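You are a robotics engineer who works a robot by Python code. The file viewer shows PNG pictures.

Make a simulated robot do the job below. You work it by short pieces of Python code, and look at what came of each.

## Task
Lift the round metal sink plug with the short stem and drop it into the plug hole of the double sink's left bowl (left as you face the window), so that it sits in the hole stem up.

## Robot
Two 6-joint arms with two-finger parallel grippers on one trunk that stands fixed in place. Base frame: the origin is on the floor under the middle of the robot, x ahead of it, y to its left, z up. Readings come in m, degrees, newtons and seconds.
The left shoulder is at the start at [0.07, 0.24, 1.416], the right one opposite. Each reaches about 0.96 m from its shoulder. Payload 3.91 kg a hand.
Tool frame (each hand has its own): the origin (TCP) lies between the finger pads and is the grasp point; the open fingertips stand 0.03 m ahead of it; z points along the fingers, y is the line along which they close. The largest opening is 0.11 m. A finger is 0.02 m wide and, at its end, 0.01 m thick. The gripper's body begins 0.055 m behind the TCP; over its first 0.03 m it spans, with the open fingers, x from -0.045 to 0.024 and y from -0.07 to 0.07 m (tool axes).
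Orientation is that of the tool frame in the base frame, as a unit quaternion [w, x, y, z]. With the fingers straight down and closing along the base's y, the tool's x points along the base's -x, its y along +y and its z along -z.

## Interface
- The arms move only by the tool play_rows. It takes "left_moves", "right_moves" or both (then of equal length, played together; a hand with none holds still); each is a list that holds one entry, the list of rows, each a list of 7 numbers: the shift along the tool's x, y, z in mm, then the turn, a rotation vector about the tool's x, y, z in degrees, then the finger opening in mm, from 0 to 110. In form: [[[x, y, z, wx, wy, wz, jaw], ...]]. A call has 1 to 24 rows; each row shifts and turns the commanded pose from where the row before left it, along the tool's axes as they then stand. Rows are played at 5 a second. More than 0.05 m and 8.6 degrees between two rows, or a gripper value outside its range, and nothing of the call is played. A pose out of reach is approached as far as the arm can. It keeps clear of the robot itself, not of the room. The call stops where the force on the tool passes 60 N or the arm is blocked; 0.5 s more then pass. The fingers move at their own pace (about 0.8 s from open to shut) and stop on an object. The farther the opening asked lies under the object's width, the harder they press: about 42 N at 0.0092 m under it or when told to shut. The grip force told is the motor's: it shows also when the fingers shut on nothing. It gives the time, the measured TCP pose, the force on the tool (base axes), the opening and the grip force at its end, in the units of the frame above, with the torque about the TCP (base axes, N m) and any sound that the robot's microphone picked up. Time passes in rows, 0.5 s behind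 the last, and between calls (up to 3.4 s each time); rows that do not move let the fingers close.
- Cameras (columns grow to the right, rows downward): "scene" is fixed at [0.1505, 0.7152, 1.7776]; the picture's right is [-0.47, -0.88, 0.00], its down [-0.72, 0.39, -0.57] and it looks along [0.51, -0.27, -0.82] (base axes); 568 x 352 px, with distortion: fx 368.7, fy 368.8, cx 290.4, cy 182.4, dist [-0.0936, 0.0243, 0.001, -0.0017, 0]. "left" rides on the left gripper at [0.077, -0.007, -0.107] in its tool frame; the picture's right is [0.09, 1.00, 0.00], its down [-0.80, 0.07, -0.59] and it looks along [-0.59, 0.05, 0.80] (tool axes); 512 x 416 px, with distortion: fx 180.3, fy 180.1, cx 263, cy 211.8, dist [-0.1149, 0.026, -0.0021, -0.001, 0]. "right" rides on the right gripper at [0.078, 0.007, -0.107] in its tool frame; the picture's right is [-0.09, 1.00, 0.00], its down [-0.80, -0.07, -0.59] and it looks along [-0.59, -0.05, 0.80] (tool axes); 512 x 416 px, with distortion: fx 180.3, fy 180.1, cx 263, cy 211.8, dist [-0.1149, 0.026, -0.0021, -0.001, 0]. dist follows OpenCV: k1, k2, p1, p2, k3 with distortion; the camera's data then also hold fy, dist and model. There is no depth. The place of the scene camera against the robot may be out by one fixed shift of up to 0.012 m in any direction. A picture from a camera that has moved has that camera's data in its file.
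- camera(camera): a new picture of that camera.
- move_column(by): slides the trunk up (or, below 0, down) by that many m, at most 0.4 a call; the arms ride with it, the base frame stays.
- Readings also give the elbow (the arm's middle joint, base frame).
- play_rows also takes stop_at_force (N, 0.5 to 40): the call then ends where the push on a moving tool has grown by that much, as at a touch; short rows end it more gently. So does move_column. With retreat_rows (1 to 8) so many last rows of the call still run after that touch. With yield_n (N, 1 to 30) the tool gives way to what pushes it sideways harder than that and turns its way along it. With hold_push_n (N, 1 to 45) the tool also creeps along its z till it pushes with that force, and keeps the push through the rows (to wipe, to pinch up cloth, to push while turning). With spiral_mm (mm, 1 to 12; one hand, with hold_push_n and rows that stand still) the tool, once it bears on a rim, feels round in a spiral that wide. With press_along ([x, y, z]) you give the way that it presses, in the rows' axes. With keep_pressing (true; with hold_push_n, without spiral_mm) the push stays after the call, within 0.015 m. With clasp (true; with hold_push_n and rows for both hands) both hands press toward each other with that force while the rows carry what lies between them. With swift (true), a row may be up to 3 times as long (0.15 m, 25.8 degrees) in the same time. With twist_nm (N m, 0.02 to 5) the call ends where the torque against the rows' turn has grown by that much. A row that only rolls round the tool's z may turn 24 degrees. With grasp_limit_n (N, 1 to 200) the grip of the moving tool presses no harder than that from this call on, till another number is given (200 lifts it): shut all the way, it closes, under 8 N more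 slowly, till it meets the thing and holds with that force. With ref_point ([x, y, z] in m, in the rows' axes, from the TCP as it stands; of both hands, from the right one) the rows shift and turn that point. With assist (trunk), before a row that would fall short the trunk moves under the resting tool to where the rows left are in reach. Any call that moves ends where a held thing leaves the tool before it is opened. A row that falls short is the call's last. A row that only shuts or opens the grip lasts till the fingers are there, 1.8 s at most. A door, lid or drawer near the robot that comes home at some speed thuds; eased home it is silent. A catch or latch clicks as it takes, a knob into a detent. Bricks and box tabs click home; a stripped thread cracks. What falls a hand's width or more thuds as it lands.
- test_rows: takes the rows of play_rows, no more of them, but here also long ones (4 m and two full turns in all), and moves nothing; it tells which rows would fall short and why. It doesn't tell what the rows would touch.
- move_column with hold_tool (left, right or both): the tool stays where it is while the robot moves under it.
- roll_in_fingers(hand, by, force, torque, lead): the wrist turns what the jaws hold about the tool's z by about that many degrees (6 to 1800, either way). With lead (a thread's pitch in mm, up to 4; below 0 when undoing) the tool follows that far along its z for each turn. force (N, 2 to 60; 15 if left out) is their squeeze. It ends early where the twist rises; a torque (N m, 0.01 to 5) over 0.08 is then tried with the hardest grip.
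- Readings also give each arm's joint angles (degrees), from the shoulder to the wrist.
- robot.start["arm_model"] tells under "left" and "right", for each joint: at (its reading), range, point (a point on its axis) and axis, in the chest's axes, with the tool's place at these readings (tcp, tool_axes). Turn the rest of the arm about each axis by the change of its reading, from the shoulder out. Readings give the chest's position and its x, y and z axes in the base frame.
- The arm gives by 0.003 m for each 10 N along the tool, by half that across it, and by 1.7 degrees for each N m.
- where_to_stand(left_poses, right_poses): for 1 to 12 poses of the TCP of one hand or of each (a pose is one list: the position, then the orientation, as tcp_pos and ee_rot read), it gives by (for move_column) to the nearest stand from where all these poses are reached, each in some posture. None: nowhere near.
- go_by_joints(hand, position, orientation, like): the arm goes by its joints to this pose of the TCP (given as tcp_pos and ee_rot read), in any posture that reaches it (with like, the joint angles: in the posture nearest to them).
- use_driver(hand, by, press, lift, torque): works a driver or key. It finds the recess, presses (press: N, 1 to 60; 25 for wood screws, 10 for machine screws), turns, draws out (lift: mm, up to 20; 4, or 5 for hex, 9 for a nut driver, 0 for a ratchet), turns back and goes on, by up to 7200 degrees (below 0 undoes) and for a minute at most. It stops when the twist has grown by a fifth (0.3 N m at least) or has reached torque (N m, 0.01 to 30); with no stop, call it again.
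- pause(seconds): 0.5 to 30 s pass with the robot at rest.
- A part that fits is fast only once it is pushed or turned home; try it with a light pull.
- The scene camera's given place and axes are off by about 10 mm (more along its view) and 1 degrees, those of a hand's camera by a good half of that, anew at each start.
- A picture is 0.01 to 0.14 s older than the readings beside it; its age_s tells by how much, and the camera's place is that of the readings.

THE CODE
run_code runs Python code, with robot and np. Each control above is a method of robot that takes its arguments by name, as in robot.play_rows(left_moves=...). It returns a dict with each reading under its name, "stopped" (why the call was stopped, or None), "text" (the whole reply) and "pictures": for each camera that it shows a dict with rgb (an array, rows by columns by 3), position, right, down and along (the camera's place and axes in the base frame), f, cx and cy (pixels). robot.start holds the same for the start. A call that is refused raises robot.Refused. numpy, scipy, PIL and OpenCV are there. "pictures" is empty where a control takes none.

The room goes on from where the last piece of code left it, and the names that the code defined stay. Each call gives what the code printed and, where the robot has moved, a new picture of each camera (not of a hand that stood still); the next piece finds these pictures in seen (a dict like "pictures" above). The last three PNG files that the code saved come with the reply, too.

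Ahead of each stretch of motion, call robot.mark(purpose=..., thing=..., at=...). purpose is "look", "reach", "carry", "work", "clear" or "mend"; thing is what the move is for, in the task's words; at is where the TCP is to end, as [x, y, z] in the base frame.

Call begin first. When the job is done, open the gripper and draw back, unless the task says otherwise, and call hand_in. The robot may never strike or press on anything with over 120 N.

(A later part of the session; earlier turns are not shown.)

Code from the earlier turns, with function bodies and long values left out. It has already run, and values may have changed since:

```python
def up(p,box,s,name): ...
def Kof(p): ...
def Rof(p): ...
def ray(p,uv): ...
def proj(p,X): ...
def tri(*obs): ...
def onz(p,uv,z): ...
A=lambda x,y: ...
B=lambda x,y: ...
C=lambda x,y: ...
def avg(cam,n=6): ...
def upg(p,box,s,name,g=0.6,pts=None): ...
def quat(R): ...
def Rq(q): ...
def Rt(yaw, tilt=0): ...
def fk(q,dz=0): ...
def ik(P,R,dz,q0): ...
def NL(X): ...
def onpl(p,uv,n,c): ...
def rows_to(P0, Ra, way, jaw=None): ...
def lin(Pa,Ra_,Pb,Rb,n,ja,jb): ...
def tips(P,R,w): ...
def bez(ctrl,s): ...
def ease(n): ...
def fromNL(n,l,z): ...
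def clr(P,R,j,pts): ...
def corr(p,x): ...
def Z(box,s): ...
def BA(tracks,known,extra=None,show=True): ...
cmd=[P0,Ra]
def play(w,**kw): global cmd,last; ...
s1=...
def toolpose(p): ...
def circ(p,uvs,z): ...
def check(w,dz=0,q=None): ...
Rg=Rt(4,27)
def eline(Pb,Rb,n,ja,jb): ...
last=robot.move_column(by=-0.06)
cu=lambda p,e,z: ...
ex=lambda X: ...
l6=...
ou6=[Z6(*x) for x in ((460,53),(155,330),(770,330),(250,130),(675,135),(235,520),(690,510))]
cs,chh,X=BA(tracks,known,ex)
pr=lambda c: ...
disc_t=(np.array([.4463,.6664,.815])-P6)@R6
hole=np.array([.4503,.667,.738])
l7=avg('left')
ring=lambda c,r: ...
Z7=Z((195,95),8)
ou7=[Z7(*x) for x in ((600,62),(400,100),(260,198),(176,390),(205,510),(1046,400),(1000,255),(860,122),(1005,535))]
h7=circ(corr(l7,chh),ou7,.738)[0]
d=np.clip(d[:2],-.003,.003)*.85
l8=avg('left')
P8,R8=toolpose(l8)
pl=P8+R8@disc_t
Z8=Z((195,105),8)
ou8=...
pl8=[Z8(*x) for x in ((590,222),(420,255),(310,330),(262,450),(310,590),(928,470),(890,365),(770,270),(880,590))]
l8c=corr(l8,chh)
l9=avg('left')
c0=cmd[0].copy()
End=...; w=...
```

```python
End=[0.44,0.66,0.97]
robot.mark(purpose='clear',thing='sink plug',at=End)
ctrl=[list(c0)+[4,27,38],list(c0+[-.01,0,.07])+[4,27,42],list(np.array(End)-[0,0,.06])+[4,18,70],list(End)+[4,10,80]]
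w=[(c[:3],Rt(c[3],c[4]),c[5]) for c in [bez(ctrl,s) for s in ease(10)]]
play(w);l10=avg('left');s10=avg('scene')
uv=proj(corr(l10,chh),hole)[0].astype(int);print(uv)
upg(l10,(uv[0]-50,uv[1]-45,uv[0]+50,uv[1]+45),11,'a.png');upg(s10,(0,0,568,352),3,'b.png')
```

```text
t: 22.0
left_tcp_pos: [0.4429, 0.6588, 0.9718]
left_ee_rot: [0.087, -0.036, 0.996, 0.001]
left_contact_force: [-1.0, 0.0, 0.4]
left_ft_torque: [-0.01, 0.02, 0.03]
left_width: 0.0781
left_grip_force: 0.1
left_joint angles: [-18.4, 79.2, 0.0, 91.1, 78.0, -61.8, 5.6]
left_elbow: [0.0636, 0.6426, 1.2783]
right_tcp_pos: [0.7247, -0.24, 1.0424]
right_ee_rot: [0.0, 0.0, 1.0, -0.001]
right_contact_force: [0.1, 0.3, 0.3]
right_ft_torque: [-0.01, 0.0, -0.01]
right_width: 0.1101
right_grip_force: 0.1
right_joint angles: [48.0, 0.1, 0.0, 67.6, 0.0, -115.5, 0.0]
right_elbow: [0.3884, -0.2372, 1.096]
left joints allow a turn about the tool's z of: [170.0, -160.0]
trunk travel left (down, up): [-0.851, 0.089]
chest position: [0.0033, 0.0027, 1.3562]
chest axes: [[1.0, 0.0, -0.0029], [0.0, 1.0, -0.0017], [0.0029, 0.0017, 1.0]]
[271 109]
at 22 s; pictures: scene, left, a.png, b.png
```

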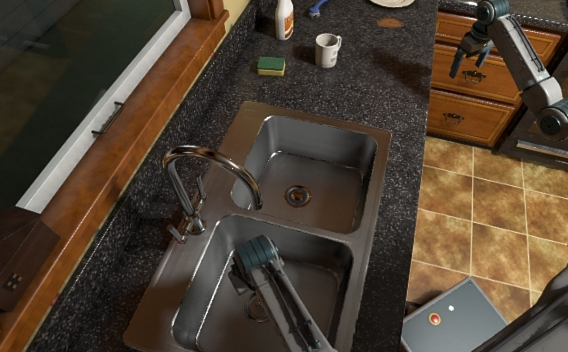

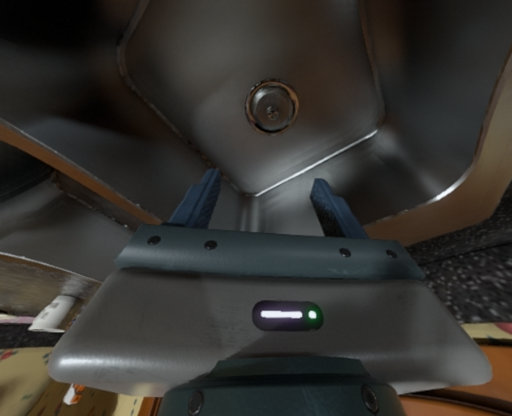

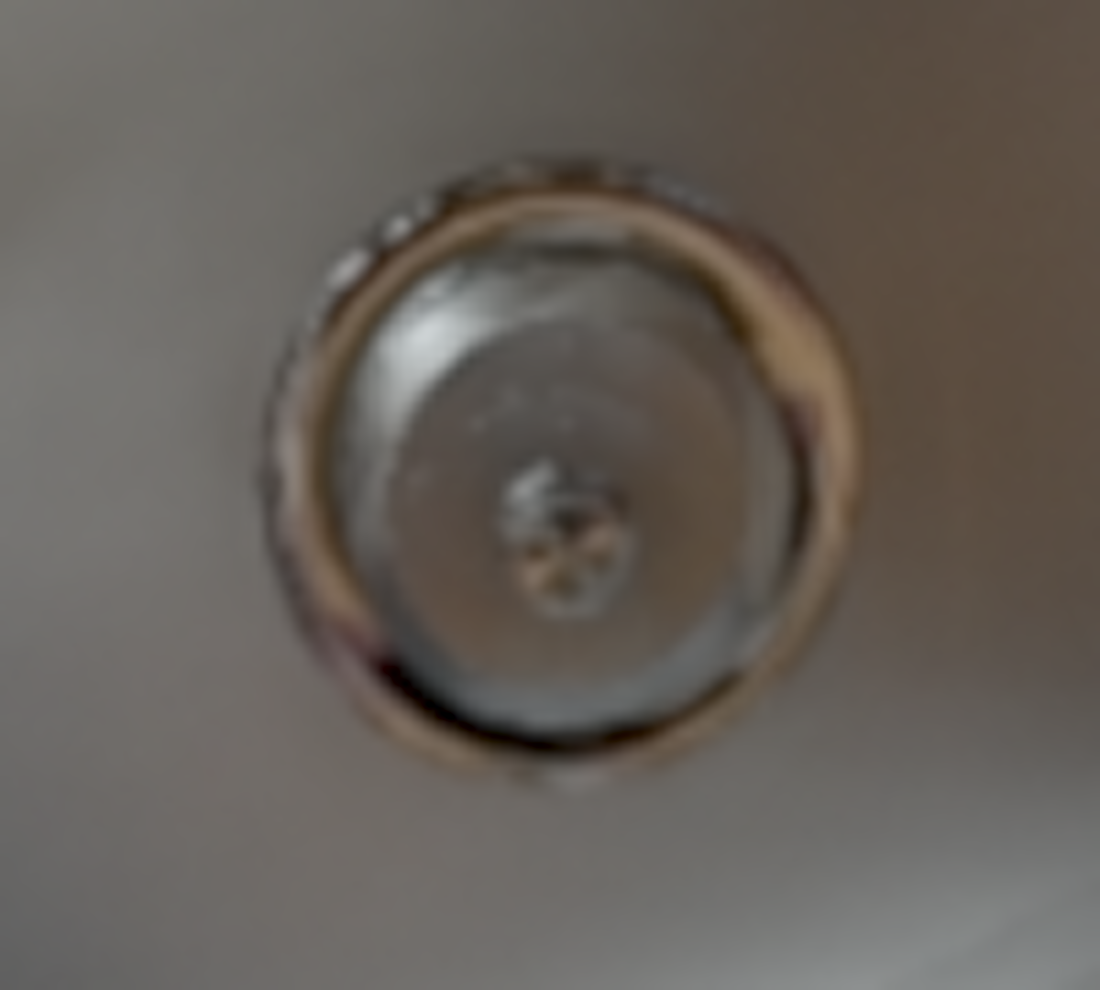

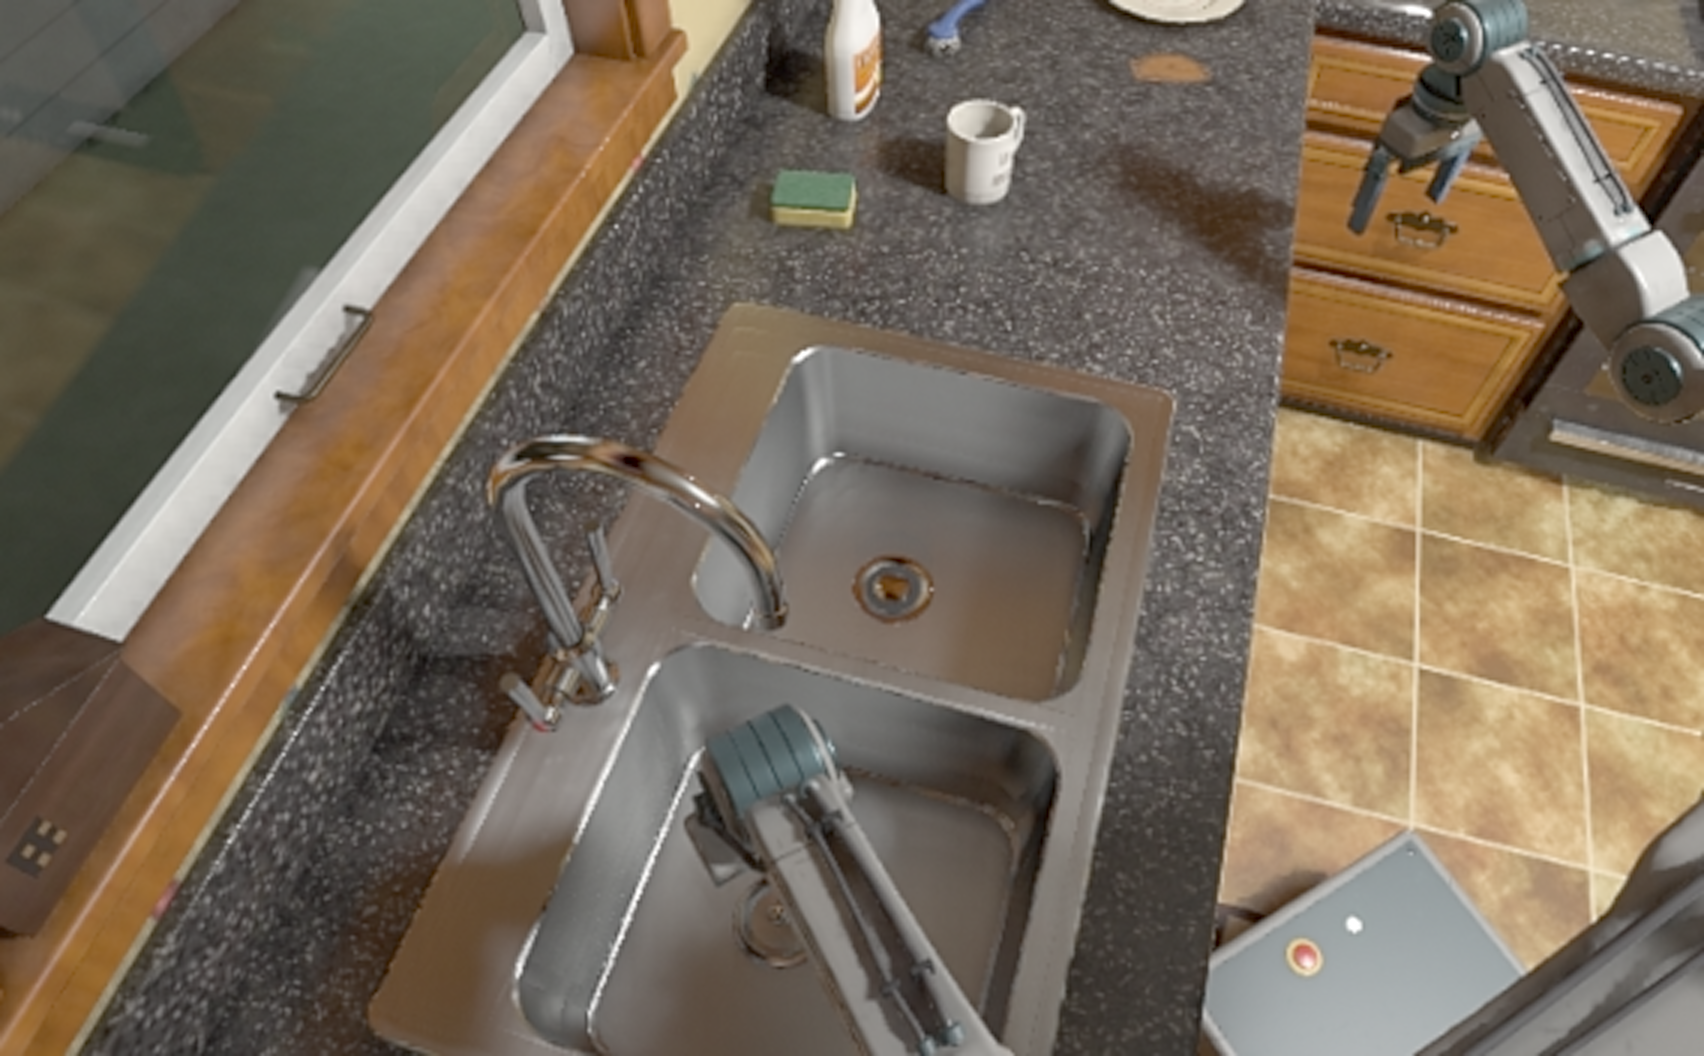

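Request:
hand_in()

```text
Handed in.
```

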